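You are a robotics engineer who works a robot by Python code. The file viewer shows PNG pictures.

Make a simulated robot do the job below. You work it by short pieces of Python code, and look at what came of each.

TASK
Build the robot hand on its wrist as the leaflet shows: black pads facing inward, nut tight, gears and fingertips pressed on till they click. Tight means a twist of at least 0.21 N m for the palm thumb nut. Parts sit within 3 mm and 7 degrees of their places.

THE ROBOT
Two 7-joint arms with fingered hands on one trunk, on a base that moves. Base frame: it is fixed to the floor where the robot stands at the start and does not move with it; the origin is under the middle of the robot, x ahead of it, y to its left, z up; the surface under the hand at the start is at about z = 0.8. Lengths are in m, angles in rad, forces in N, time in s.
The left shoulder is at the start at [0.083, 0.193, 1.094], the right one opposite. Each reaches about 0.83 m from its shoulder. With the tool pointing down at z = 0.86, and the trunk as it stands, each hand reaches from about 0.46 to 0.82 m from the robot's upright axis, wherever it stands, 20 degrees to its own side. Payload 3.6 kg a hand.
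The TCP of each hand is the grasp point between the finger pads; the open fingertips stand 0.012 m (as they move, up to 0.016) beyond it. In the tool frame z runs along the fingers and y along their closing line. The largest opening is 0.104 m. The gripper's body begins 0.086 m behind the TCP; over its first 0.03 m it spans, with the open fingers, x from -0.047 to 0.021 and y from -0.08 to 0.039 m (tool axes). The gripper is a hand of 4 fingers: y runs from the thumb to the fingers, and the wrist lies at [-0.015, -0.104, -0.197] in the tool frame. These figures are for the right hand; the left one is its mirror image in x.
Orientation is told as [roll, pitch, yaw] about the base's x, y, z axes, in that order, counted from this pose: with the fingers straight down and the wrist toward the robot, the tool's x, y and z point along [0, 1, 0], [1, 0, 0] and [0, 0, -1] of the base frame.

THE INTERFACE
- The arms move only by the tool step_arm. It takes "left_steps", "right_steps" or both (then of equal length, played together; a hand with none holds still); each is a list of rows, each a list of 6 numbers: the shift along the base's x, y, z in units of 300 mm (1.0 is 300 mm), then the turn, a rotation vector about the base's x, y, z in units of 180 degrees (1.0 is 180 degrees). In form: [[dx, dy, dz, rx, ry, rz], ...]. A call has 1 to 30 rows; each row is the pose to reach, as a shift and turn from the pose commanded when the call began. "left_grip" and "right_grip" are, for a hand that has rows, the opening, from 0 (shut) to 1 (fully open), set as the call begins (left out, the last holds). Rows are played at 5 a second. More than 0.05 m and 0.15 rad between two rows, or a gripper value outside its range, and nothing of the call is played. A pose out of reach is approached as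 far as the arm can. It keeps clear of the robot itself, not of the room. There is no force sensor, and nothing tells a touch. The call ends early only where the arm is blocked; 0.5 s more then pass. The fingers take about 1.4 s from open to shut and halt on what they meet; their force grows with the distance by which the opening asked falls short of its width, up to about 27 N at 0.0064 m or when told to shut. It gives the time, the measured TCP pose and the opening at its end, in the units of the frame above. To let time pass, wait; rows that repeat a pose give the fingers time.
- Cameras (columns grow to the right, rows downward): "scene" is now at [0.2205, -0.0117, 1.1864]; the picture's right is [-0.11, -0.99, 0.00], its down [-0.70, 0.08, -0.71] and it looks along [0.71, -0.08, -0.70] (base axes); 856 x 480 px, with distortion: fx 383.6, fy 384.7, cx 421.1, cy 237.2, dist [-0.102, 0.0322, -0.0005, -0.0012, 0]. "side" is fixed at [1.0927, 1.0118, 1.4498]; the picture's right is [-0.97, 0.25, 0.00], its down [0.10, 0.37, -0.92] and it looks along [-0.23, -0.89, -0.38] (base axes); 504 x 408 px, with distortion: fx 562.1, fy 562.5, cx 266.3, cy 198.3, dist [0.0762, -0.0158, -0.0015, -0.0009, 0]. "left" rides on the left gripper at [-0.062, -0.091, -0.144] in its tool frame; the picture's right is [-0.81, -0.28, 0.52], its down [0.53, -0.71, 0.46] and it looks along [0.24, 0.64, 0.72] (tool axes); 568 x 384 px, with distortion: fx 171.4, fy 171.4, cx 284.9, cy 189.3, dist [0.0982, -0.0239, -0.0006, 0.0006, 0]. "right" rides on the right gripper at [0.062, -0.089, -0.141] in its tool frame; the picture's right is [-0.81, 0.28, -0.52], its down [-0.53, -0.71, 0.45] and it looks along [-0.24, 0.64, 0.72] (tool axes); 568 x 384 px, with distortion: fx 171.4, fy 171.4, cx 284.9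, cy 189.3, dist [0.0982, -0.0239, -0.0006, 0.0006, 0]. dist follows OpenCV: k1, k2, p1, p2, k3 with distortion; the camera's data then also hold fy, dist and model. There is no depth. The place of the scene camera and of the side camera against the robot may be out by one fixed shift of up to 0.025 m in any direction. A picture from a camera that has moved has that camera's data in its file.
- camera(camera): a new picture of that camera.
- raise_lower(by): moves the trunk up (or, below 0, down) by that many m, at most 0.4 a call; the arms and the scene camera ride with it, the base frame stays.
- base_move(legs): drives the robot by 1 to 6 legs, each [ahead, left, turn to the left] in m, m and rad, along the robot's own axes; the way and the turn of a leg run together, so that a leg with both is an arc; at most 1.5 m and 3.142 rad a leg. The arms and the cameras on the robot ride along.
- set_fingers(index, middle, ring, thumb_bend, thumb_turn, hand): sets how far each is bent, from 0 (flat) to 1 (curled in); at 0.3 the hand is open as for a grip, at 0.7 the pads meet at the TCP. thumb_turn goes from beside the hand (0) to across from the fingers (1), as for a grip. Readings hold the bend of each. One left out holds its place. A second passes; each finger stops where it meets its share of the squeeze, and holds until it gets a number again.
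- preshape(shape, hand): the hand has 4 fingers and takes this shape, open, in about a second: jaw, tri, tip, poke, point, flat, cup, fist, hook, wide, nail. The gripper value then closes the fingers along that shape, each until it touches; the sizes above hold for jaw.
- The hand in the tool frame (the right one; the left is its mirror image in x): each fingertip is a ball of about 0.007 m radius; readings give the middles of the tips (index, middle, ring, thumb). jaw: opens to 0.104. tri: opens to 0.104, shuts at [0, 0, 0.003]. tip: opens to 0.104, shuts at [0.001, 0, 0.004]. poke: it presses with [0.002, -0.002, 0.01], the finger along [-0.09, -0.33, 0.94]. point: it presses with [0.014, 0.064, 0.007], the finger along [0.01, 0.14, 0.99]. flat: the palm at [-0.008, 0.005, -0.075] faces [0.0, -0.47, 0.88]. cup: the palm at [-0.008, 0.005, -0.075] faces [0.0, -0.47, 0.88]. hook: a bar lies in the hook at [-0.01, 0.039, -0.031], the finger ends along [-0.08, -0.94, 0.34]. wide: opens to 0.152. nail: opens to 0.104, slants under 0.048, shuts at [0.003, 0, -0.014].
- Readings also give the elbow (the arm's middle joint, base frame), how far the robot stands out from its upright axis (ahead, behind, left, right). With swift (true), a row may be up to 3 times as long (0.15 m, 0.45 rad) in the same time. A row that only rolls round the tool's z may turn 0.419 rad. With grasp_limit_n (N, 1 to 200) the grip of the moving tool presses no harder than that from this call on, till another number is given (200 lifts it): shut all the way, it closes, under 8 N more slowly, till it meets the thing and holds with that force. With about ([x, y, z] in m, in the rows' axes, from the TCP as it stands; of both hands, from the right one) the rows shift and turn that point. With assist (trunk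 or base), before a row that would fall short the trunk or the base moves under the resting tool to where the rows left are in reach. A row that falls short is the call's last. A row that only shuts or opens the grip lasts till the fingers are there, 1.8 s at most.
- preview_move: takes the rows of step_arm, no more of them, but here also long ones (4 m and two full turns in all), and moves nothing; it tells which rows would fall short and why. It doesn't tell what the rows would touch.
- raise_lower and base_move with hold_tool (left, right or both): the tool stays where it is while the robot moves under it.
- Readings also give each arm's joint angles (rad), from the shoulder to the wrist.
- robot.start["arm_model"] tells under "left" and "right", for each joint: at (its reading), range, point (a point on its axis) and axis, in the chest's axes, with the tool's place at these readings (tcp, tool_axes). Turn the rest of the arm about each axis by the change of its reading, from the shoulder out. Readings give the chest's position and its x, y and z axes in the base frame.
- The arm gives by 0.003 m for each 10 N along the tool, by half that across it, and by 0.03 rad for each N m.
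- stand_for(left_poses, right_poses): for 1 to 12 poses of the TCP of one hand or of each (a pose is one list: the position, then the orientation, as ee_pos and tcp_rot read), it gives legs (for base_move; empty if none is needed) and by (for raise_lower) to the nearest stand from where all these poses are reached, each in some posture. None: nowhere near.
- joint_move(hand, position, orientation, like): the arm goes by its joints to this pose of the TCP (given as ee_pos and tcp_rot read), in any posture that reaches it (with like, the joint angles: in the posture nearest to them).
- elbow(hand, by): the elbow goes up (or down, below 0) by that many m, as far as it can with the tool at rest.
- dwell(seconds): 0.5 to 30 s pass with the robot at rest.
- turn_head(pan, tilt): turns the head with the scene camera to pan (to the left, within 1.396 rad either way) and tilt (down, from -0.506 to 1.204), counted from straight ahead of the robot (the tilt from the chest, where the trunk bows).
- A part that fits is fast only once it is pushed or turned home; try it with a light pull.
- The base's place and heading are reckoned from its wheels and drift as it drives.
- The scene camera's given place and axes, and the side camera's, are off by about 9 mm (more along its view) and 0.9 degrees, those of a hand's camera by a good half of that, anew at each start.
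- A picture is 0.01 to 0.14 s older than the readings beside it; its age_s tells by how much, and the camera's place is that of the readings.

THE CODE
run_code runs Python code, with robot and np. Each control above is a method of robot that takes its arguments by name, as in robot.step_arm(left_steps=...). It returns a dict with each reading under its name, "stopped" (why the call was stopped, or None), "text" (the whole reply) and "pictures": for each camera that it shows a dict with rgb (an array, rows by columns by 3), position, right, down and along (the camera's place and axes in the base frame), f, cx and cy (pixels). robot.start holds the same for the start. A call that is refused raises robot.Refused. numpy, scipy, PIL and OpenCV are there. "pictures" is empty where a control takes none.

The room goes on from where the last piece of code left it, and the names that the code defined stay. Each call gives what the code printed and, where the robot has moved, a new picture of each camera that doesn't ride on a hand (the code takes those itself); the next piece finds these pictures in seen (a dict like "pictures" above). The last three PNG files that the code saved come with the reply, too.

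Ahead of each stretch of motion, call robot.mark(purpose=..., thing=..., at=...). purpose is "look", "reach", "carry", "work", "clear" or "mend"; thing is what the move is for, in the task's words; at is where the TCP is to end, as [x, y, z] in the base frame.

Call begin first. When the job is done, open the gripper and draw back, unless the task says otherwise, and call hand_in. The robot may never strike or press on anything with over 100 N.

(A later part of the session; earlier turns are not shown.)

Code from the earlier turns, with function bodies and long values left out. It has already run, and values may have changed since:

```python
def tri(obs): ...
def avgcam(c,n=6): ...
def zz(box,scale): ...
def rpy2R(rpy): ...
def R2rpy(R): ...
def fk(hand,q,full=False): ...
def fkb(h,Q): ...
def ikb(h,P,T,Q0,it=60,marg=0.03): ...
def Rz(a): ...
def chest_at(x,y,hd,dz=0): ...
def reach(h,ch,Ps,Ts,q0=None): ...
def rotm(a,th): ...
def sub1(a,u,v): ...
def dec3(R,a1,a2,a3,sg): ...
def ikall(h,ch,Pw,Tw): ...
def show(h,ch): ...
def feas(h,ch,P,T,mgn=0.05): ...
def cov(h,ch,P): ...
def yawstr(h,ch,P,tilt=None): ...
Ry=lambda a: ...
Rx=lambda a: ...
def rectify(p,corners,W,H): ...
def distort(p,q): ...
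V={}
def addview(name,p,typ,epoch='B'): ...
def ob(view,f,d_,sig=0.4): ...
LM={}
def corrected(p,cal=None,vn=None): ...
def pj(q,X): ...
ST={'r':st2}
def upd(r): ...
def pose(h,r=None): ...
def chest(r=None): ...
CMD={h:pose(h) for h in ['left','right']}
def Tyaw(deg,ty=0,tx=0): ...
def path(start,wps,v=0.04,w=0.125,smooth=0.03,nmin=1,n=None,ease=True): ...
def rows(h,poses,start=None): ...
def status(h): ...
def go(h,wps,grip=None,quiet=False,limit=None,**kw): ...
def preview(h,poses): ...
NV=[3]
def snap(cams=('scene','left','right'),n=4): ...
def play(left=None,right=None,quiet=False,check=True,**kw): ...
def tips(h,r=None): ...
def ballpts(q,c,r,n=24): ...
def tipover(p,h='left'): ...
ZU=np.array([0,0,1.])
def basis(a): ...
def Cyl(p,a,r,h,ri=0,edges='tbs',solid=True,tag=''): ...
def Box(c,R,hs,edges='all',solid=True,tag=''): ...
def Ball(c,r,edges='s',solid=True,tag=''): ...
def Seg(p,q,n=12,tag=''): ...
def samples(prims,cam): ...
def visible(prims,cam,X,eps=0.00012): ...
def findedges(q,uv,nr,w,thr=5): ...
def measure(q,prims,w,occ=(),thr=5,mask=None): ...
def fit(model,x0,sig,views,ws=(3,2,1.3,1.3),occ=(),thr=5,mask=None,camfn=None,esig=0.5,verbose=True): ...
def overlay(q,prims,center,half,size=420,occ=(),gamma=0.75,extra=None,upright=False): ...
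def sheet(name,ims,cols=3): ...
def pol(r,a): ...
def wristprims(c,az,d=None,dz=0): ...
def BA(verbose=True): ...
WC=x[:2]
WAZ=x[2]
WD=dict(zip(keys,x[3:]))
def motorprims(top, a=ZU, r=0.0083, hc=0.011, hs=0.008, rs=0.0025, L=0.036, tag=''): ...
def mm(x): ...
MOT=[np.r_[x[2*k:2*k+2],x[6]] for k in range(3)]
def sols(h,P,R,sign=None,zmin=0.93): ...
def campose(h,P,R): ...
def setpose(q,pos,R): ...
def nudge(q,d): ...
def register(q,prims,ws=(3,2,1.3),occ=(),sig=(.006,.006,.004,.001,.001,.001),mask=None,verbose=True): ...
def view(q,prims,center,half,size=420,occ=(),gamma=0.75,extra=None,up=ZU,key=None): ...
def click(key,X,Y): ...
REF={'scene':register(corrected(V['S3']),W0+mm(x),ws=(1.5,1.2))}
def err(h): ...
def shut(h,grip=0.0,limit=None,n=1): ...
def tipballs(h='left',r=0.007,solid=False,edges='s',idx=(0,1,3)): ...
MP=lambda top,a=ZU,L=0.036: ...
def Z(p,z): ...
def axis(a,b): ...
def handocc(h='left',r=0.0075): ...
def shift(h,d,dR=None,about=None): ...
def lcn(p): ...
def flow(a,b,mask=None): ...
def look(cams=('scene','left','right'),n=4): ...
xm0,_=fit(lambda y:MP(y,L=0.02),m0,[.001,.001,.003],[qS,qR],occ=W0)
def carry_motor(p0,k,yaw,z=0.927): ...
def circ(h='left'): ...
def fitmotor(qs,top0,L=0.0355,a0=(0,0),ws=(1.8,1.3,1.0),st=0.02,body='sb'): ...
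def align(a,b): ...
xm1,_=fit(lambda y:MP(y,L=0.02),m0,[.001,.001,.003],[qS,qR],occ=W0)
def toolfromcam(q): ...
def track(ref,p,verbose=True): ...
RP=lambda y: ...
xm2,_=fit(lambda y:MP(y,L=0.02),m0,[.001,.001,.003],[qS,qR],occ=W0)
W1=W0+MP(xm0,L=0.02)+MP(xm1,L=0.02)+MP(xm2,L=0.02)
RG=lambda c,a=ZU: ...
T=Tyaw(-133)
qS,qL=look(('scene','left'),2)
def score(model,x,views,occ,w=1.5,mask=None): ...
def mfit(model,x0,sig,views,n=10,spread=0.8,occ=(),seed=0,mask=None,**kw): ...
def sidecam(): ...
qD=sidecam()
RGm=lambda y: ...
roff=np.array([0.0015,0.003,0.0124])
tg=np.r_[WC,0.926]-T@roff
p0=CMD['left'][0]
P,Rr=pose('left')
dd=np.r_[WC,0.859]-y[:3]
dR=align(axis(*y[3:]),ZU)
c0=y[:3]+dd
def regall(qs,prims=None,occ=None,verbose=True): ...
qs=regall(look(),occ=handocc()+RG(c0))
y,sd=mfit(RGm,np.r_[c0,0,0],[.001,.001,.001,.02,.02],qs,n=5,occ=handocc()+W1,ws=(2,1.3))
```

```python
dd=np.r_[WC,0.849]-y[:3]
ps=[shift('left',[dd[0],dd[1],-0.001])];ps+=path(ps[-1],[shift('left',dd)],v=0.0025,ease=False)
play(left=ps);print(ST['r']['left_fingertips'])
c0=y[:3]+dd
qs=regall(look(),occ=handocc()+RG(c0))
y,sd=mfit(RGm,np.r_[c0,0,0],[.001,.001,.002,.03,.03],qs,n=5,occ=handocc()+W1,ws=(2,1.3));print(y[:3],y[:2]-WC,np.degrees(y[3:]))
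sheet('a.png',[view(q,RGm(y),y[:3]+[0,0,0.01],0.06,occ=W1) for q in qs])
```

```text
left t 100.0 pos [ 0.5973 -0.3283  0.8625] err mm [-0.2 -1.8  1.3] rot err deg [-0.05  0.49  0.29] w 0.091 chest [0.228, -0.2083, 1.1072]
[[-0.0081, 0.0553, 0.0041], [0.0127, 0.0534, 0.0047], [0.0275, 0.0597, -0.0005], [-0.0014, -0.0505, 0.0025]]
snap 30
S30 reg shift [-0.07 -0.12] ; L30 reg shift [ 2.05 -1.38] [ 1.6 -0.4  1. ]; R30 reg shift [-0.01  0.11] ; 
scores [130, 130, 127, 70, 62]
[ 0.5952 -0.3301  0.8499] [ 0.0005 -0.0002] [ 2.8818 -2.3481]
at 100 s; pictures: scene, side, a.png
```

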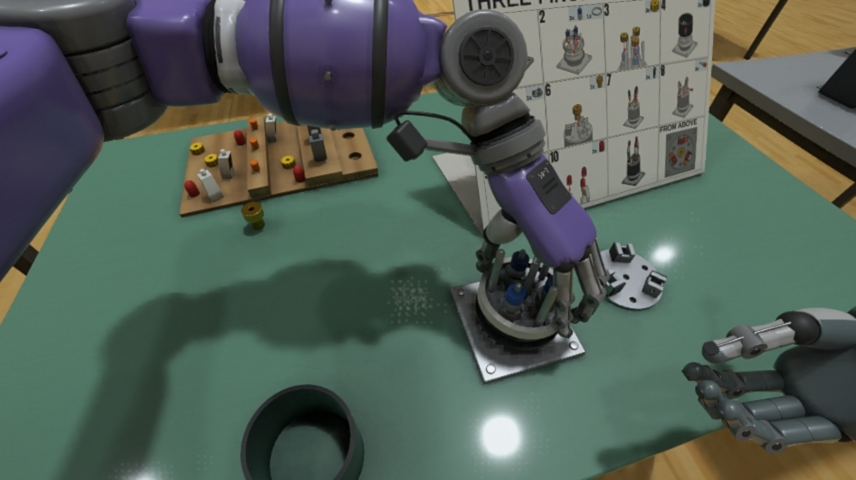

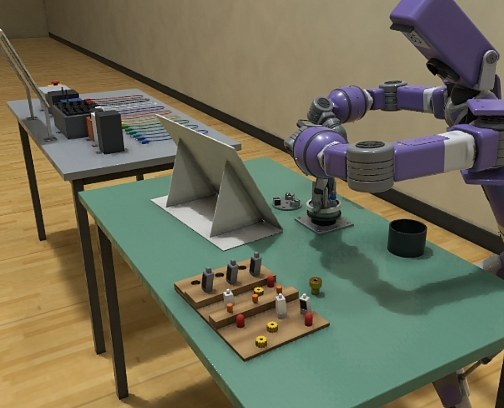

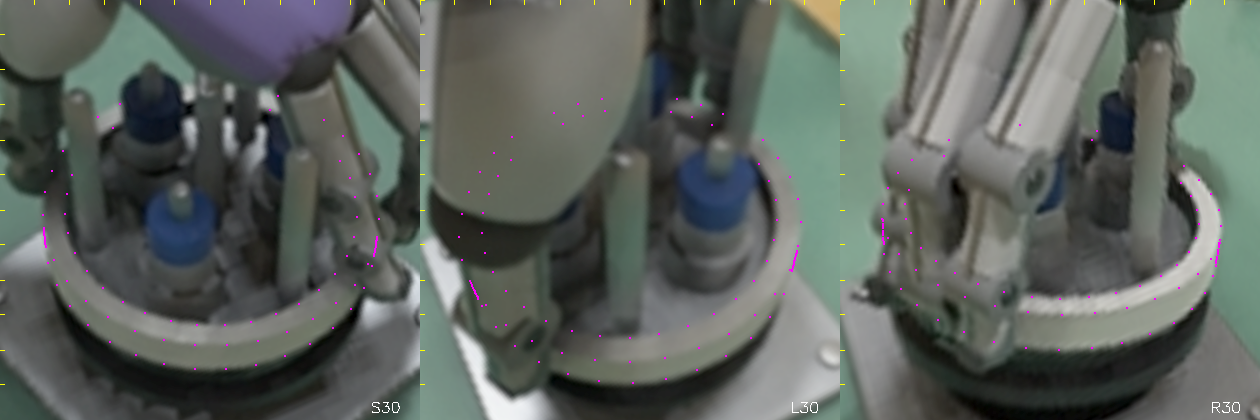

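```python
go('left',[shift('left',[-0.0008,0.0006,0])],quiet=True)
robot.mark(purpose='clear',thing='white ring',at=list(CMD['left'][0]+[0,0,0.09]))
shut('left',1.0)
qs=regall(look(),occ=handocc()+RG(np.r_[WC,0.84]))
y,sd=mfit(RGm,np.r_[WC,0.840,0,0],[.001,.001,.003,.03,.03],qs,n=6,occ=handocc()+W1,ws=(2,1.3));print(y[:3],y[:2]-WC,np.degrees(y[3:]))
sheet('a.png',[view(q,RGm(y),y[:3]+[0,0,0.01],0.06,occ=W1) for q in qs])
```

```text
left t 101.0 pos [ 0.5967 -0.3274  0.8614] err mm [-0.  -1.5  0.2] rot err deg [0.02 0.58 0.29] w 0.0939 chest [0.228, -0.2082, 1.1072]
[[-0.0068, 0.0566, 0.0047], [0.0138, 0.0548, 0.0049], [0.0275, 0.0597, -0.0005], [-0.0024, -0.0526, 0.0029]] [0.31, 0.33, 0.3, 0.38, 0.97]
snap 31
S31 reg shift [-0.04 -0.08] ; L31 reg shift [ 1.61 -0.95] [ 1.3 -1.1  0.1]; R31 reg shift [-0.06  0.22] ; 
scores [128, 127, 97, 97, 77, 56]
[ 0.5945 -0.3303  0.8346] [-0.0002 -0.0004] [-0.0285 -0.0923]
at 101 s; pictures: scene, side, a.png
```

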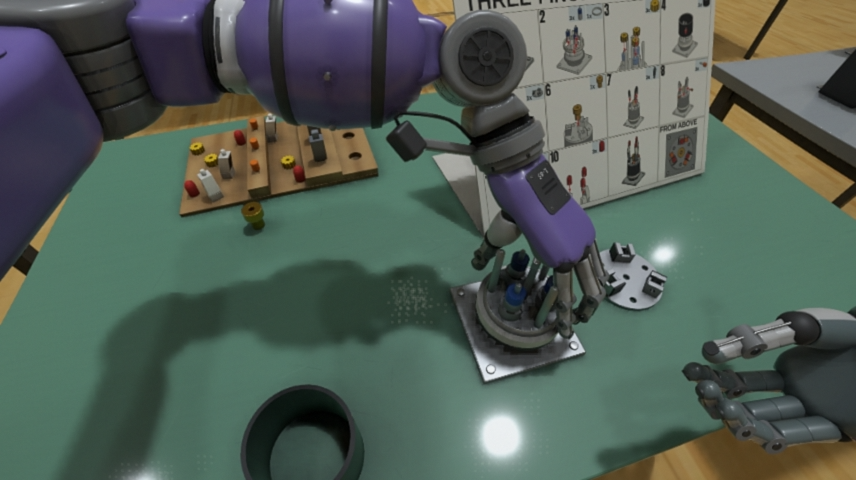

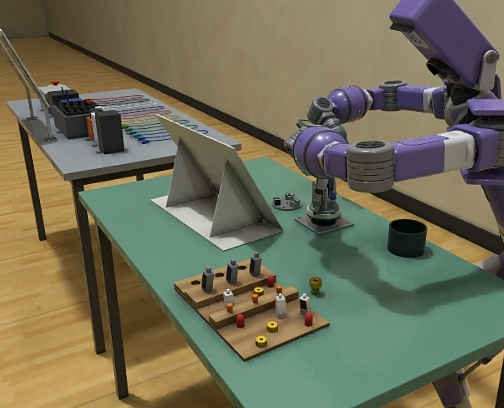

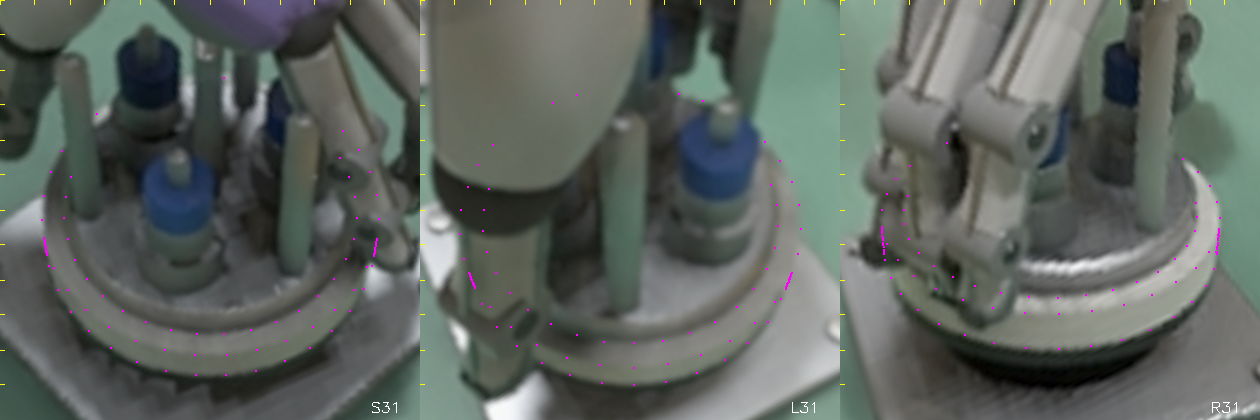

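```python
WD['zfl']=0.8346;W0=wristprims(WC,WAZ)
MOTS=[xm0,xm1,xm2]
def staticprims(ring=True):
    return [dict(m,e='t') if m['tag']=='hub' else m for m in W0 if m['tag']!='flange']+RG(np.r_[WC+[-0.0002,-0.0003],0.8346])
W1=staticprims()+sum([MP(m,L=0.02) for m in MOTS],[])
vs=[corrected(V[n]) for n in ['S0','S2','S3','L3','R3','D0','R0']]
GP=lambda c,a=ZU,r=0.0105,h=0.009,rh=0.0028:[Cyl(np.asarray(c)-a*h,a,r,h,ri=rh,edges='tbis',tag='gear')]
x,sd=fit(lambda x:sum([GP(np.r_[x[2*k:2*k+2],x[6]],ZU,*x[7:]) for k in range(3)],[]),np.r_[LM['gearC'][:2],LM['gearB'][:2],LM['gearA'][:2],LM['gearB'][2],0.0105,0.009,0.0028],[.001]*6+[.001,.001,.002,.0005],vs,ws=(1.5,1.2));print(x)
GEARS=[np.r_[x[2*k:2*k+2],x[6]] for k in range(3)];gd=x[7:]
s3=zz((170,0),5.5);l3=zz((200,140),5);s0=zz((265,75),6);d0=zz((160,160),4.5);s2=zz((0,235),5.5)
qv={n:corrected(V[n]) for n in ['S0','S2','S3','L3','R3','D0','R0']}
def tr(**k): return tri([(qv[n],{'S3':s3,'L3':l3,'S0':s0,'D0':d0,'S2':s2}[n](*xy)) for n,xy in k.items()])
pts=dict(tip1=tr(S3=(712,955),S0=(757,462),D0=(498,546),L3=(548,803)),tip2=tr(S3=(383,756),S0=(348,330),D0=(362,724),L3=(187,863)),tip3=tr(S3=(121,1036),S0=(213,568),D0=(669,717)),
 blkP_NL=tr(S3=(431,1045),S0=(536,544),D0=(624,596)),blkP_NR=tr(S3=(538,1021),S0=(630,522),D0=(590,568)),blkL_NL=tr(S3=(755,975),S0=(808,474),D0=(522,519)),
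 l1=tr(S3=(798,722),S0=(846,237),D0=(434,419),L3=(488,655)),l2=tr(S3=(773,609),S0=(767,157),D0=(329,454)),l3=tr(S3=(750,513),S0=(697,84),D0=(218,487)),
 d1=tr(S3=(180,939),S0=(305,456),D0=(650,607)),d2=tr(S3=(292,829),S0=(364,364),D0=(542,606)),d3=tr(S3=(551,634),S0=(519,202),D0=(307,586)))
for k,(X,e) in pts.items(): print(k,X,np.abs(e).max())
PT={k:v[0] for k,v in pts.items()}
sheet('a.png',[view(qv[n],GP(GEARS[0],ZU,*gd),GEARS[0],0.035) for n in ['S2','S3','L3']]+[view(qv[n],GP(GEARS[1],ZU,*gd),GEARS[1],0.035) for n in ['D0','S3','L3']])
```

```text
fit: [('S0', 342, 0.17), ('S2', 160, 0.18), ('S3', 341, 0.14), ('L3', 344, 0.25), ('R3', 289, 0.34), ('D0', 343, 0.2), ('R0', 347, 0.17)]
[ 0.8579 -0.0022  0.8612  0.1281  0.8929  0.1679  0.8205  0.0102  0.0115  0.0029]
tip1 [ 0.8238 -0.0297  0.8205] 0.5
tip2 [0.9188 0.1003 0.8203] 0.2
tip3 [0.7875 0.1282 0.8196] 0.1
blkP_NL [0.7802 0.0351 0.8247] 0.3
blkP_NR [0.7889 0.0081 0.8252] 0.6
blkL_NL [ 0.8088 -0.0453  0.8251] 0.7
l1 [ 0.847  -0.0607  0.879 ] 2.1
l2 [ 0.9057 -0.0397  0.8786] 0.5
l3 [ 0.9616 -0.0197  0.8789] 0.4
d1 [0.7863 0.0952 0.8551] 0.1
d2 [0.8328 0.0826 0.8556] 0.3
d3 [0.9311 0.0399 0.8557] 0.2
at 101 s; pictures: a.png
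```

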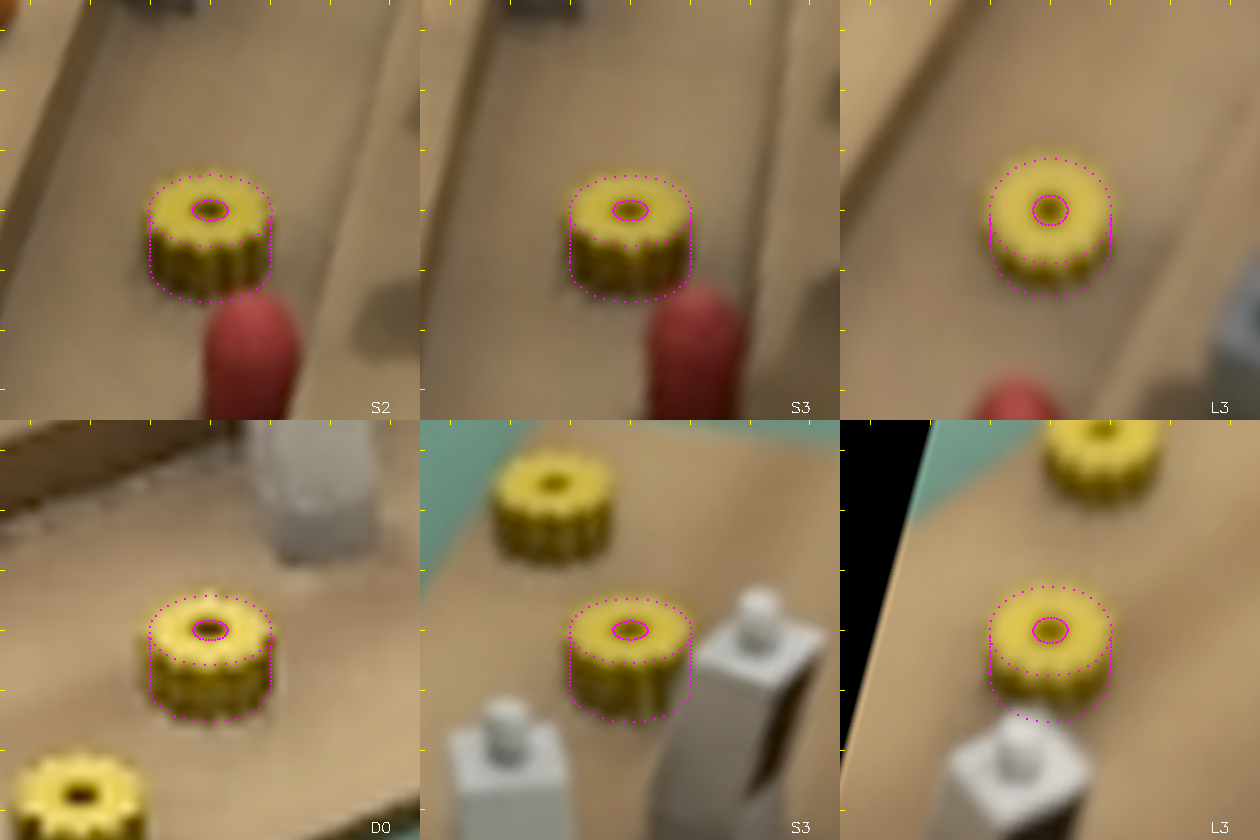

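```python
TA=np.arctan2(*(MOT[2]-MOT[0])[[1,0]]);tu=pol(1,TA);tv=pol(1,TA+np.pi/2);print(np.degrees(TA))
OBST={}
c=(PT['blkP_NL']+PT['blkP_NR'])/2;OBST['blkP']=[Box(Z(c+0.1*tu,0.8165),Rz(TA),[0.1,0.0145,0.0085])]
OBST['blkL']=[Box(Z(PT['blkL_NL']+0.1*tu-0.02*tv,0.8165),Rz(TA),[0.1,0.02,0.0085])]
for k in '123':
    OBST['tip'+k]=[Cyl(Z(PT['tip'+k],0.808),ZU,0.008,0.025)]
    OBST['l'+k]=[Box(Z(PT['l'+k],0.847),Rz(TA),[0.0095,0.0095,0.022]),Box(Z(PT['l'+k],0.874),Rz(TA),[0.005,0.005,0.005])]
    OBST['pin'+k]=[Cyl(Z(LM['pin'+k],0.825),ZU,0.0055,0.019)]
    OBST['d'+k]=[Cyl(Z(PT['d'+k],0.808),ZU,0.017,0.03),Cyl(Z(PT['d'+k],0.808),ZU,0.012,0.048)]
    OBST['gear'+k]=[Cyl(Z(GEARS[int(k)-1],0.808),ZU,0.011,0.0125)]
OBST['nut']=[Cyl(Z(LM['nut'],0.801),ZU,0.015,0.033)]
def sdist(m,X):
    if m['k']=='box':
        q=np.abs((X-m['c'])@m['R'])-m['hs']
    elif m['k']=='cyl':
        o=X-m['p'];z=o@m['a'];q=np.c_[np.linalg.norm(o-z[:,None]*m['a'],axis=1)-m['r'],np.abs(z-m['h']/2)-m['h']/2]
    else: return np.linalg.norm(X-m['c'],axis=1)-m['r']
    return np.linalg.norm(np.maximum(q,0),axis=1)+np.minimum(q.max(1),0)
def handsph(w,shape='tri',h='left'):
    """spheres (tool frame) of the fingers at opening w"""
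    out=[]
    def chain(pts,rs,tag):
        for a,b,r0,r1 in zip(pts[:-1],pts[1:],rs[:-1],rs[1:]):
            for t in np.linspace(0,1,5): out.append((*(np.array(a)*(1-t)+np.array(b)*t),r0*(1-t)+r1*t,tag))
    y=w/2+0.007
    xs={'tri':[-0.009,0.009,None],'jaw':[-0.006,0.011,0.028],'tip':[-0.001,None,None]}[shape]
    for i,(x,xb) in enumerate(zip(xs,[-0.012,0.008,0.028])):
        if x is None: chain([[xb-0.003,-0.006,-0.056],[xb-0.002,0.002,-0.042],[xb-0.001,0.026,-0.04],[xb,0.028,-0.078]],[0.007,0.008,0.009,0.01],i);continue
        f=np.array([x,y,0.004 if i<2 else 0]);s=np.clip((0.059-y)/0.05,0,1.1);dip=f+0.017*np.array([0,np.sin(s*0.95),-np.cos(s*0.95)]);pip=dip+0.024*np.array([0,np.sin(s*0.65-0.2),-np.cos(s*0.65-0.2)])
        chain([f,dip,pip,[xb,0.03,-0.078]],[0.007,0.0085,0.009,0.01],i)
    f=np.array([0,-y,0.003]);s=np.clip((0.058-y)/0.05,0,1.1);ip=f+0.022*np.array([0,-np.sin(s*0.8),-np.cos(s*0.8)])
    chain([f,ip,[0,-0.035+0.3*(0.015-y),-0.05],[0,-0.03,-0.085]],[0.0075,0.0095,0.012,0.02],3)
    for x in (-0.008,0.01,0.03):
        for yy,zz_ in ((0.022,-0.085),(0.0,-0.097),(-0.025,-0.11)): out.append((x,yy,zz_,0.016,4))
    out.append((-0.062,-0.091,-0.144,0.02,5));out.append((0.015,-0.104,-0.197,0.045,6));out.append((0.013,-0.05,-0.135,0.035,6))
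    a=np.array(out)
    if h=='right': a[:,0]*=-1
    return a
def clearance(P,R,w,obst,shape='tri',h='left',skip=()):
    a=handsph(w,shape,h);X=P+a[:,:3]@R.T;best=(1,None,None)
    for k,ms in obst.items():
        if k in skip: continue
        for m in ms:
            dd=sdist(m,X)-a[:,3];i=dd.argmin()
            if dd[i]<best[0]: best=(dd[i],k,int(a[i,4]))
    return best
for k in range(3):
    o=[]
    for yw in range(-90,121,15):
        T_=Tyaw(yw);P=Z(GEARS[k],0.8205)+T_@[0,0.001,0];c=clearance(P,T_,0.031,OBST,skip=['gear%d'%(k+1)])
        o.append('%d:%.0f%s'%(yw,c[0]*1000,'' if len(sols('left',P,T_,-1)[0]) else 'x'))
    print(k,' '.join(o))
WOB={'rods':[Cyl(np.r_[WC,0.855]+pol(0.034,WAZ+np.pi/3+k*2*np.pi/3),ZU,0.0038,0.064) for k in range(3)],'stud':[Cyl(np.r_[WC,0.855],ZU,0.0038,0.078)]}
for k in range(3): WOB['g%d'%k]=[Cyl(Z(MOTS[k],0.868),ZU,0.011,0.033)]
az=np.degrees(WAZ)
print([(dy,round(clearance(Z(MOTS[0],0.902)+Tyaw(az+dy)@[0,0.001,0],Tyaw(az+dy),0.027,WOB,skip=['g0'])[0]*1000,1)) for dy in (-55,-49,-43,-37,37,43,49,55)])
```

```text
19.48974266917004
0 -90:-11 -75:-10 -60:-11 -45:-11 -30:-10 -15:-7 0:-3 15:2 30:-4 45:-5 60:-3 75:-6 90:-7 105:-8 120:-8
1 -90:-4x -75:5 -60:14 -45:11 -30:12 -15:11 0:12 15:5 30:1 45:-4 60:-6 75:-3 90:4 105:13 120:16
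2 -90:6x -75:13x -60:18x -45:20 -30:25 -15:28 0:21 15:14 30:9 45:6 60:6 75:10 90:15 105:22 120:22x
[(-55, -1.6), (-49, 1.4), (-43, 0.9), (-37, 0.2), (37, 0.5), (43, 1.3), (49, 1.4), (55, -1.6)]
at 101 s; pictures: none, as the robot has not moved
```

```python
print([(yw,round(clearance(Z(GEARS[0],0.8205)+Tyaw(yw)@[0,0.001,0],Tyaw(yw),0.029,OBST,skip=['gear1'])[0]*1000,1)) for yw in range(6,26,2)])
p0,T0=CMD['left']
go('left',[(Z(p0,0.96),T0)],v=0.025,quiet=True)
T=Tyaw(14);tg=Z(GEARS[0]+T@[0,0.001,0],0.85)
robot.mark(purpose='reach',thing='first gear',at=list(Z(tg,0.8205)))
upd(robot.preshape(shape='tri',hand='left'))
go('left',[([0.66,-0.22,0.985],Tyaw(-95)),([0.82,-0.03,0.93],Tyaw(0)),(Z(tg,0.895),T),(tg,T)],grip=0.29,smooth=0.04,w=0.135)
GP=lambda c,a=ZU:[Cyl(np.asarray(c)-a*0.0112,a,0.0103,0.0112,ri=0.0029,edges='tbis',tag='gear')]
def intool(model,x0,sig,q,n=4,occ=None):
    y,_=mfit(model,x0,sig,[q],n=n,occ=handocc() if occ is None else occ,ws=(2.5,1.8,1.2));P,Rr=toolfromcam(q)
    t=Rr.T@(y[:3]-P);print('world',y,'in tool mm',(t*1000).round(1));return y,t
def camtips(q,idx=(0,1,3)):
    P,Rr=toolfromcam(q);return [Ball(P+Rr@c,0.007,solid=False) for c in np.array(ST['r'][q['typ']+'_fingertips'])[list(idx)]]
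qS,qL=look(('scene','left'))
y,t=intool(GP,GEARS[0],[.002,.002,.0003],qL)
sheet('a.png',[view(qS,GP(GEARS[0])+tipballs(),y+[0,0,0.01],0.05,500),view(qL,GP(y)+camtips(qL),y,0.05,500)],2)
```

```text
[(6, 0.3), (8, 1.2), (10, 2.2), (12, 3.3), (14, 2.6), (16, 1.6), (18, 0.6), (20, -0.3), (22, -1.2), (24, -2.1)]
left t 108.7 pos [ 0.8595 -0.0027  0.8492] err mm [ 0.6 -0.7 -0.8] rot err deg [-0.22 -0.06 -0.08] w 0.0322 chest [0.2256, -0.2063, 1.1118]
snap 32
scores [69, 69, 69, 69]
world [ 0.8596 -0.0018  0.8203] in tool mm [ 0.9  0.5 29.5]
at 109 s; pictures: scene, side, a.png
```

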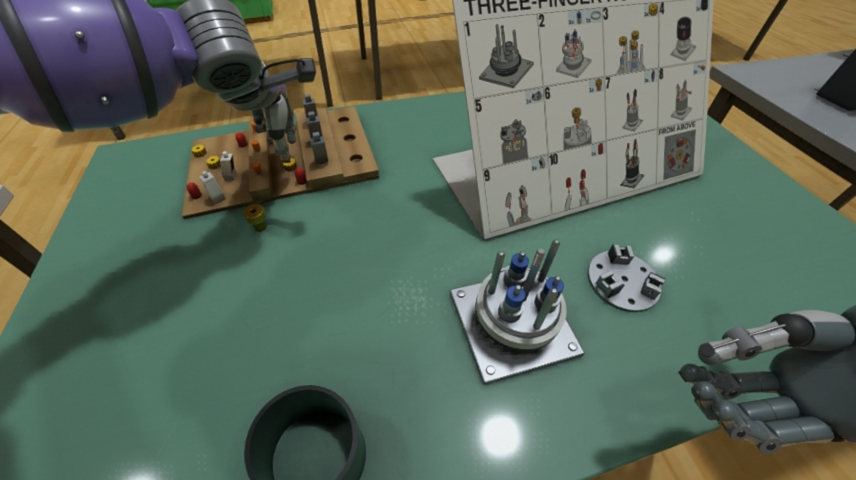

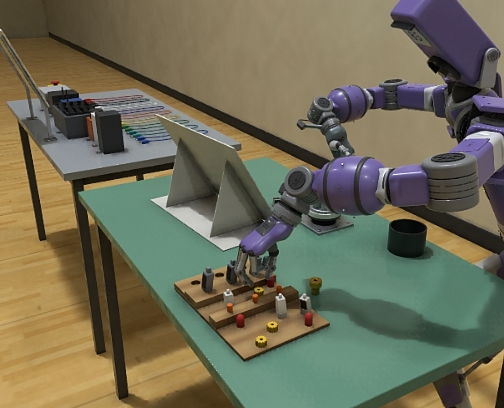

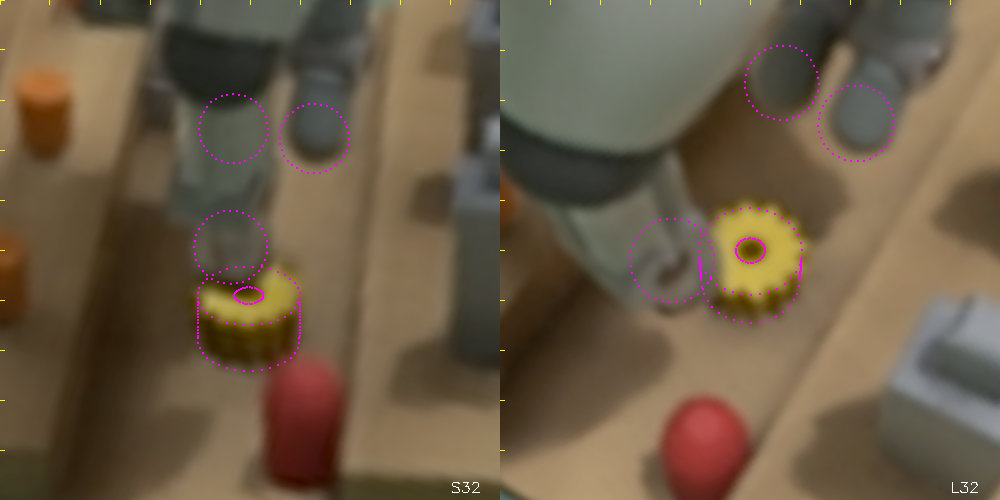

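```python
def toolshift(t,want,h='left'):
    return CMD[h][1]@(np.asarray(t)-np.asarray(want))
dd=toolshift(t,[0,-0.0005,0.0])
go('left',[shift('left',[dd[0],dd[1],-0.01]),shift('left',dd)],v=0.01)
qS,qL=look(('scene','left'))
y,t=intool(GP,GEARS[0],[.002,.002,.0003],qL);print(ST['r']['left_fingertips'])
sheet('a.png',[view(qS,GP(GEARS[0])+tipballs(),y,0.04),view(qL,GP(y)+camtips(qL),y,0.04)],2)
```

```text
left t 110.0 pos [ 0.8587 -0.001   0.8207] err mm [-1.  -0.1  0.2] rot err deg [-0.17 -0.04 -0.13] w 0.0322 chest [0.2256, -0.2063, 1.1121]
snap 33
scores [72, 71, 71, 34]
world [ 0.859  -0.0004  0.8202] in tool mm [-0.6  0.2  0.4]
[[-0.0082, 0.0217, 0.0047], [0.0085, 0.0216, 0.0042], [0.0247, -0.0077, -0.0551], [0.0002, -0.0228, 0.0026]]
at 110 s; pictures: scene, side, a.png
```

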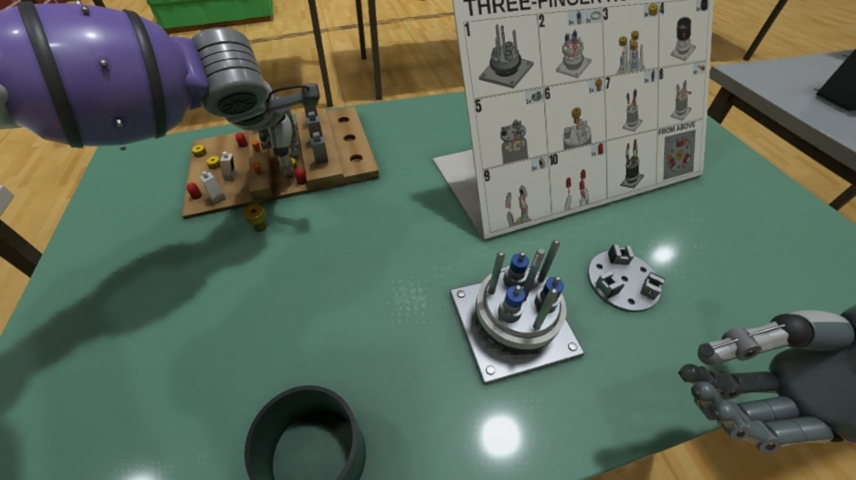

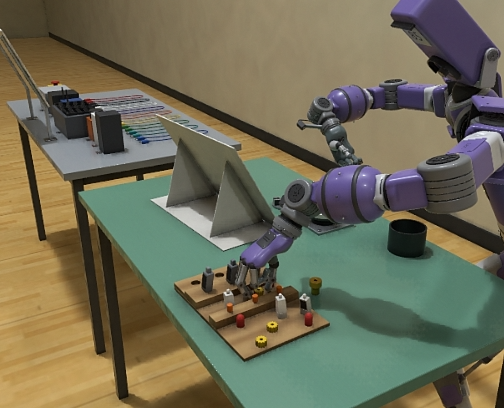

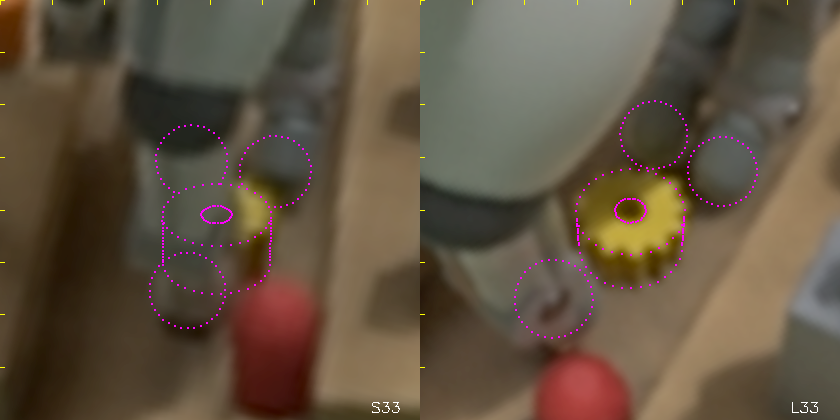

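```python
shut('left',0.0,10);c,rad=circ();print(c,rad)
def carry(p0,T0,tg,yaw0,yaw,mid=([0.76,-0.13,0.97],[0.64,-0.27,0.985]),lift=0.06,zclear=0.97,Tend=None):
    T=Tyaw(yaw) if Tend is None else Tend
    ps=path((p0,T0),[(p0+[0,0,0.016],T0)],v=0.008,ease=False)
    ps+=path(ps[-1],[(p0+[0,0,lift+0.02],T0),(mid[0],Tyaw(yaw0+(yaw-yaw0)*0.35)),(mid[1],Tyaw(yaw0+(yaw-yaw0)*0.8)),(Z(tg,zclear),T),(tg,T)],smooth=0.035,w=0.135)
    return ps
T=Tyaw(-29);tg=Z(MOTS[0]-T@c,0.922)
robot.mark(purpose='carry',thing='first gear',at=list(Z(tg,0.902)))
play(left=carry(*CMD['left'],tg,14,-29))
c,rad=circ();print(c,rad,ST['r']['left_joint angles'])
P,Rr=pose('left');c0=P+Rr@c
qs=regall(look(),occ=handocc()+GP(c0))
GPm=lambda y:GP(y[:3],axis(y[3],y[4]))
y,sd=mfit(GPm,np.r_[c0,0,0],[.0015,.0015,.0015,.06,.06],qs,n=8,occ=handocc()+W1,ws=(2,1.5,1.1));a=axis(*y[3:]);bot=y[:3]-0.0112*a
print(y[:3],np.degrees(y[3:]),'bot-shaft',(bot-MOTS[0])[:2],sd)
sheet('a.png',[view(q,GPm(y)+MP(MOTS[0],L=0.02),y[:3]-[0,0,0.012],0.035,occ=handocc()+W1,gamma=0.6) for q in qs])
```

```text
left t 111.3 pos [ 0.8586 -0.0009  0.8211] err mm [-1.1 -0.   0.6] rot err deg [-0.17 -0.04 -0.13] w 0.0144 chest [0.2256, -0.2063, 1.1121]
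[[-0.0076, 0.0128, 0.0036], [0.0092, 0.0142, 0.0036], [0.0246, -0.0071, -0.0562], [0.0, -0.0155, 0.0026]] [0.65, 0.64, 0.96, 0.64, 1.0]
[0.0019 0.0002 0.    ] 0.0157991955357831
left t 115.5 pos [ 0.6153 -0.3255  0.92  ] err mm [-1.3 -1.  -2. ] rot err deg [-0.11 -0.07  0.07] w 0.0138 chest [0.2257, -0.2063, 1.1115]
[0.0021 0.0002 0.    ] 0.015687593534070062 [2.381, 0.644, -1.759, 2.262, 1.035, -1.401, 1.604]
snap 34
S34 reg shift [-0.33  0.43] ; L34 reg shift [-0.29 -0.16] [-0.7 -0.1  1.1]; R34 reg shift [ 0.21 -0.16] ; 
scores [97, 96, 96, 96, 96, 83, 68, 47]
[ 0.6159 -0.3258  0.9202] [ 0.67   -0.9418] bot-shaft [-0.002  -0.0027] [0.0001 0.0002 0.0001 0.0198 0.0173]
at 115 s; pictures: scene, side, a.png
```

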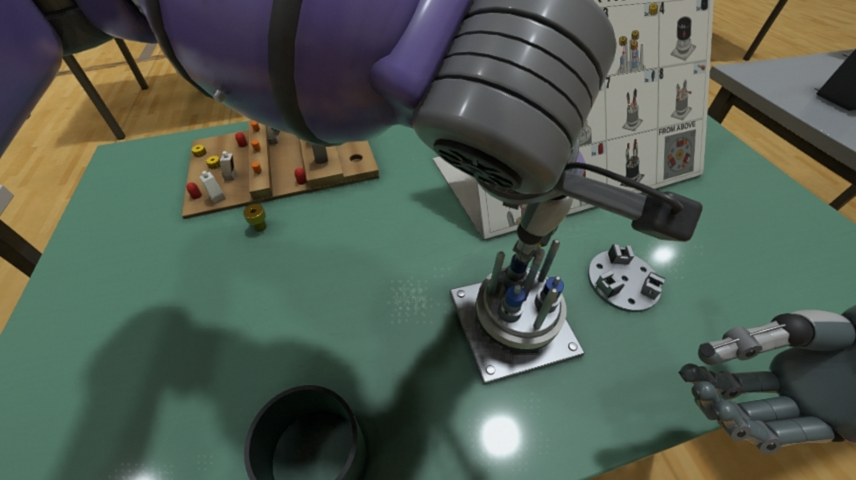

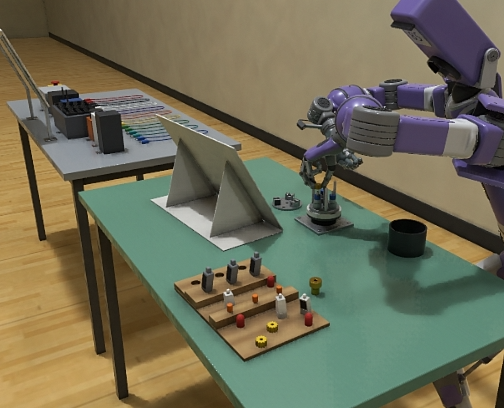

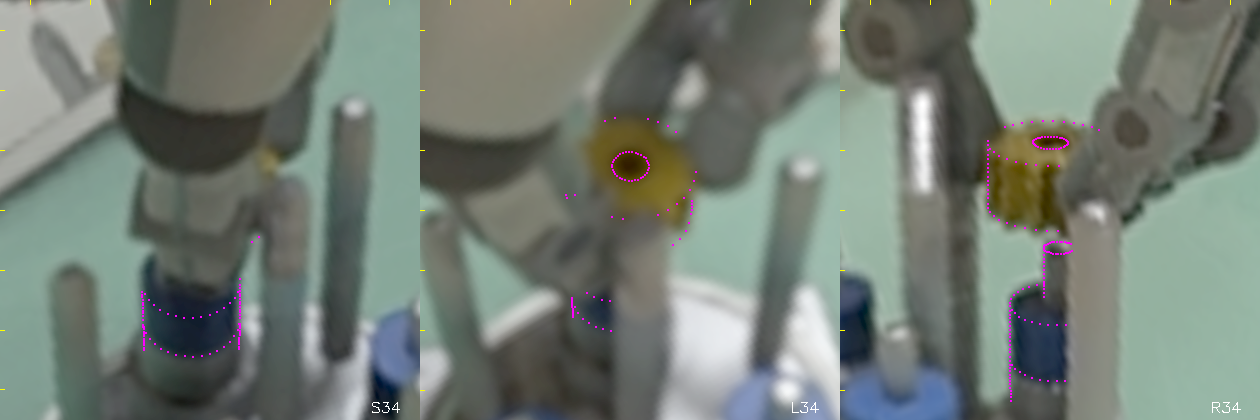

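```python
dd=Z(MOTS[0],0.9025)-bot
go('left',[shift('left',dd)],nmin=3)
c0=y[:3]+dd
def gearfit(c0,k,n=6,sig=(.001,.001,.001,.025,.025),cams=('scene','left','right')):
    qs=regall(look(cams),occ=handocc()+GP(c0))
    y,sd=mfit(GPm,np.r_[c0,0,0],sig,qs,n=n,occ=handocc()+W1,ws=(2,1.5,1.1));a=axis(*y[3:]);bot=y[:3]-0.0112*a
    print('top',y[:3],'tilt',np.degrees(y[3:]).round(1),'top-shaft mm',((y[:3]-MOTS[k])[:2]*1000).round(1),'bot-shaft',((bot-MOTS[k])[:2]*1000).round(1),'circ',circ()[0])
    sheet('a.png',[view(q,GPm(y)+MP(MOTS[k],L=0.02),y[:3]-[0,0,0.008],0.028,occ=handocc()+W1,gamma=0.6) for q in qs])
    return y,bot,qs
y,bot,qs=gearfit(c0,0)
```

```text
left t 116.3 pos [ 0.6177 -0.3217  0.9151] err mm [-0.9  0.2 -0.4] rot err deg [-0.11 -0.07  0.07] w 0.0138 chest [0.2257, -0.2063, 1.1115]
snap 35
S35 reg shift [-0.29  0.46] ; L35 reg shift [ 0.47 -0.52] [-0.   0.6  0.6]; R35 reg shift [ 0.19 -0.15] ; 
scores [116, 116, 115, 65, 64, 58]
top [ 0.6189 -0.323   0.915 ] tilt [ 0.2 -0.7] top-shaft mm [ 1.2 -0.1] bot-shaft [1.1 0.1] circ [0.0021 0.0002 0.    ]
at 116 s; pictures: scene, side, a.png
```

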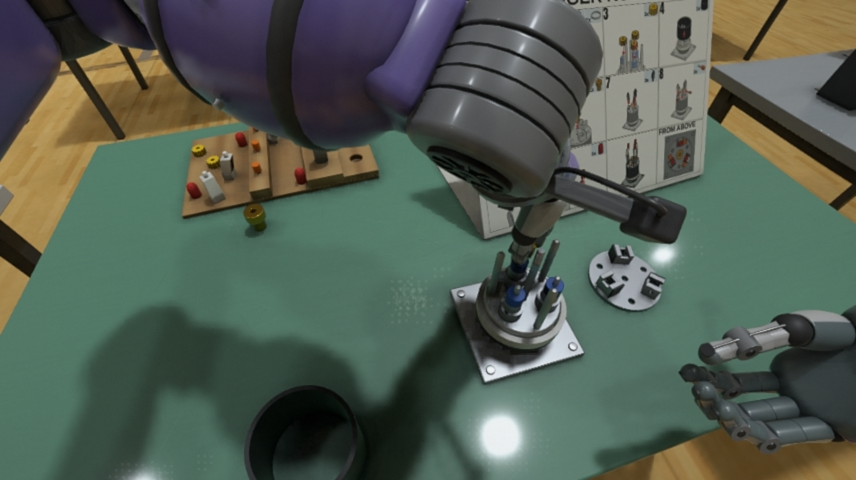

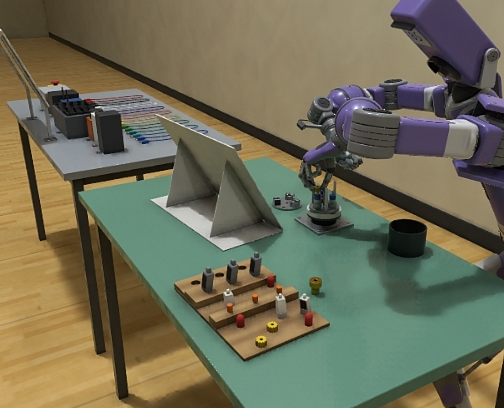

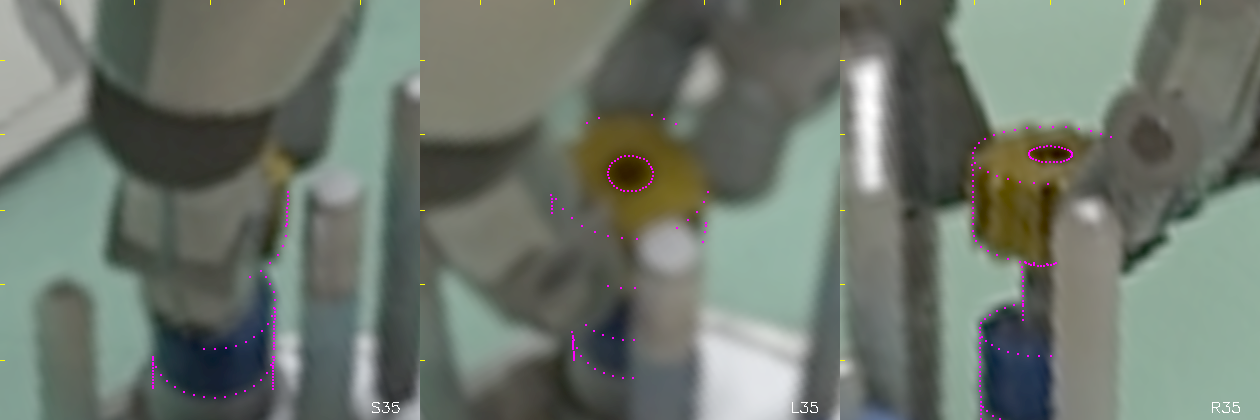

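```python
def peck(lat,down,rate=0.002):
    ps=[shift('left',[lat[0],lat[1],0])]
    ps+=path(ps[-1],[shift('left',[lat[0],lat[1],-down])],v=rate,ease=False)
    return play(left=ps)
peck([-0.001,-0.0001],0.0062)
y,bot,qs=gearfit(y[:3]+[-0.001,0,-0.0055],0,sig=(.001,.001,.0015,.03,.03))
```

```text
left t 117.6 pos [ 0.6173 -0.3221  0.9096] err mm [-0.3 -0.1  0.3] rot err deg [-0.11 -0.07  0.07] w 0.0138 chest [0.2279, -0.2072, 1.1053]
snap 36
S36 reg shift [ 0.08 -0.28] ; L36 reg shift [ 0.23 -0.18] [ 0.7  0.3 -0.1]; R36 reg shift [ 0.11 -0.06] ; 
scores [108, 108, 106, 106, 105, 64]
top [ 0.6176 -0.323   0.9083] tilt [ 0.6 -2. ] top-shaft mm [-0.1 -0. ] bot-shaft [-0.2  0.4] circ [0.002  0.0002 0.    ]
at 118 s; pictures: scene, side, a.png
```

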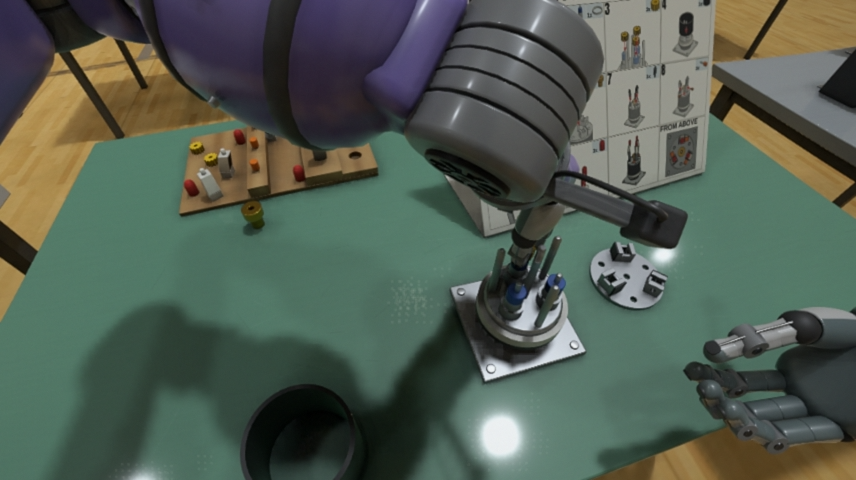

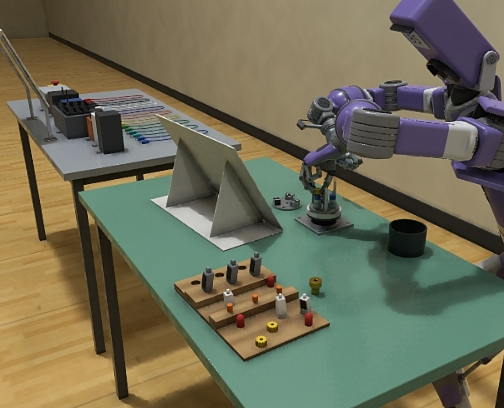

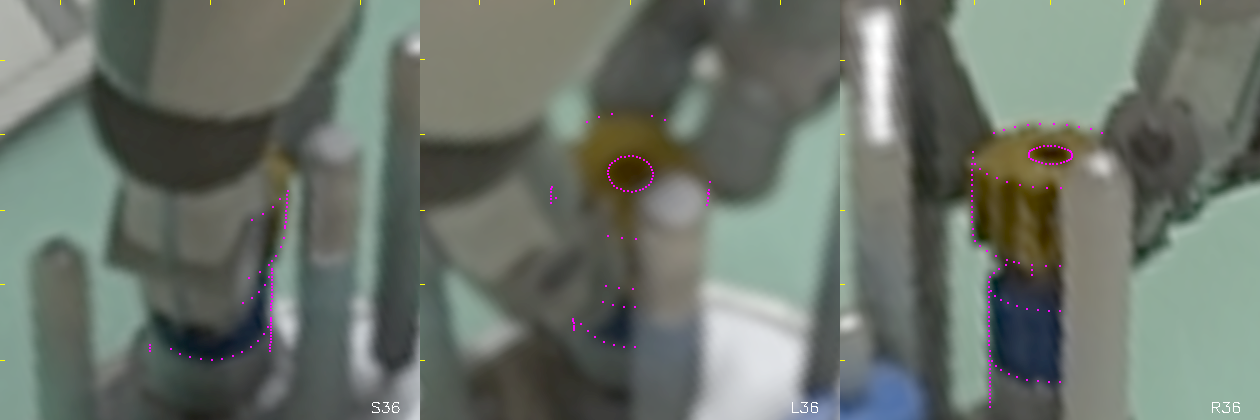

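```python
robot.mark(purpose='work',thing='first gear',at=list(CMD['left'][0]-[0,0,0.01]))
play(left=path(CMD['left'],[shift('left',[0,0,-0.008])],v=0.002,ease=False),left_grip=0.0,grasp_limit_n=20)
print(ST['r']['left_fingertips'])
y,bot,qs=gearfit(y[:3]+[0,0,-0.006],0,sig=(.0007,.0007,.0015,.02,.02))
```

```text
left t 118.7 pos [ 0.6174 -0.3212  0.9032] err mm [-0.2  0.8  1.9] rot err deg [-0.11 -0.07  0.07] w 0.0129 chest [0.2277, -0.2072, 1.1054]
[[-0.0093, 0.0129, 0.0042], [0.0093, 0.0127, 0.004], [0.0262, -0.004, -0.0661], [-0.0004, -0.0148, 0.0022]]
snap 37
S37 reg shift [ 0.04 -0.34] ; L37 reg shift [-0.15 -0.91] [-0.8  0.6  0.9]; R37 reg shift [0.06 0.07] ; 
scores [56, 56, 55, 55, 55, 36]
top [ 0.6181 -0.3229  0.9029] tilt [-0.8 -0.7] top-shaft mm [0.5 0.1] bot-shaft [0.6 0.2] circ [-0.0001  0.0006  0.    ]
at 119 s; pictures: scene, side, a.png
```

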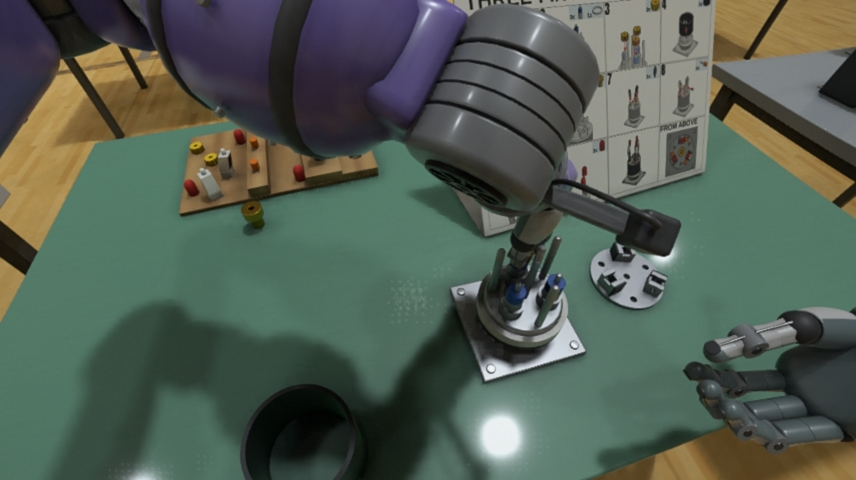

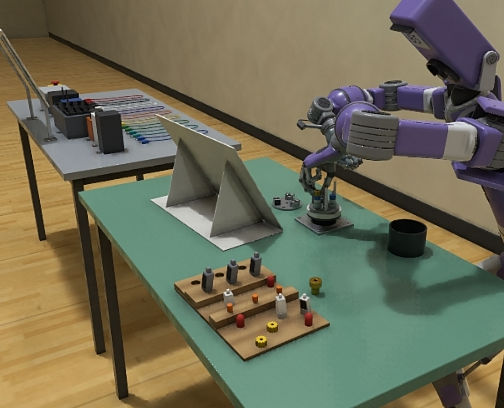

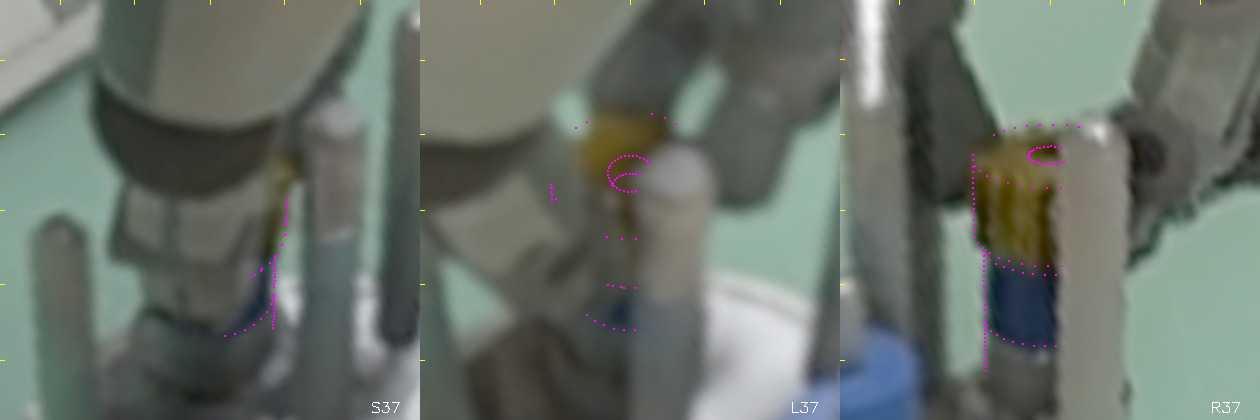

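```python
go('left',[shift('left',[0,0,-0.004])],v=0.0015,ease=False)
print(ST['r']['left_fingertips'])
y,bot,qs=gearfit(y[:3]+[0,0,-0.001],0,sig=(.0005,.0005,.0012,.02,.02))
sheet('b.png',[view(track(REF['right'],V[n],False),None,Z(MOTS[0],0.895),0.022,gamma=0.6) for n in ['R36','R37','R38']])
```

```text
left t 119.6 pos [ 0.6172 -0.3234  0.9014] err mm [-0.4 -1.4  4.1] rot err deg [-0.37 -0.32  0.06] w 0.013 chest [0.2274, -0.207, 1.1054]
[[-0.0093, 0.0129, 0.0042], [0.0102, 0.0126, 0.0027], [0.0262, -0.004, -0.0661], [-0.0004, -0.0148, 0.0022]]
snap 38
S38 reg shift [ 0.03 -0.27] ; L38 reg shift [-0.28 -0.46] [-0.3  0.1  0.4]; R38 reg shift [ 0.15 -0.1 ] ; 
scores [49, 48, 46, 46, 46, 45]
top [ 0.6183 -0.3231  0.9015] tilt [0.6 0.8] top-shaft mm [ 0.6 -0.2] bot-shaft [ 0.5 -0.3] circ [0.0003 0.0007 0.    ]
at 120 s; pictures: scene, side, a.png, b.png
```

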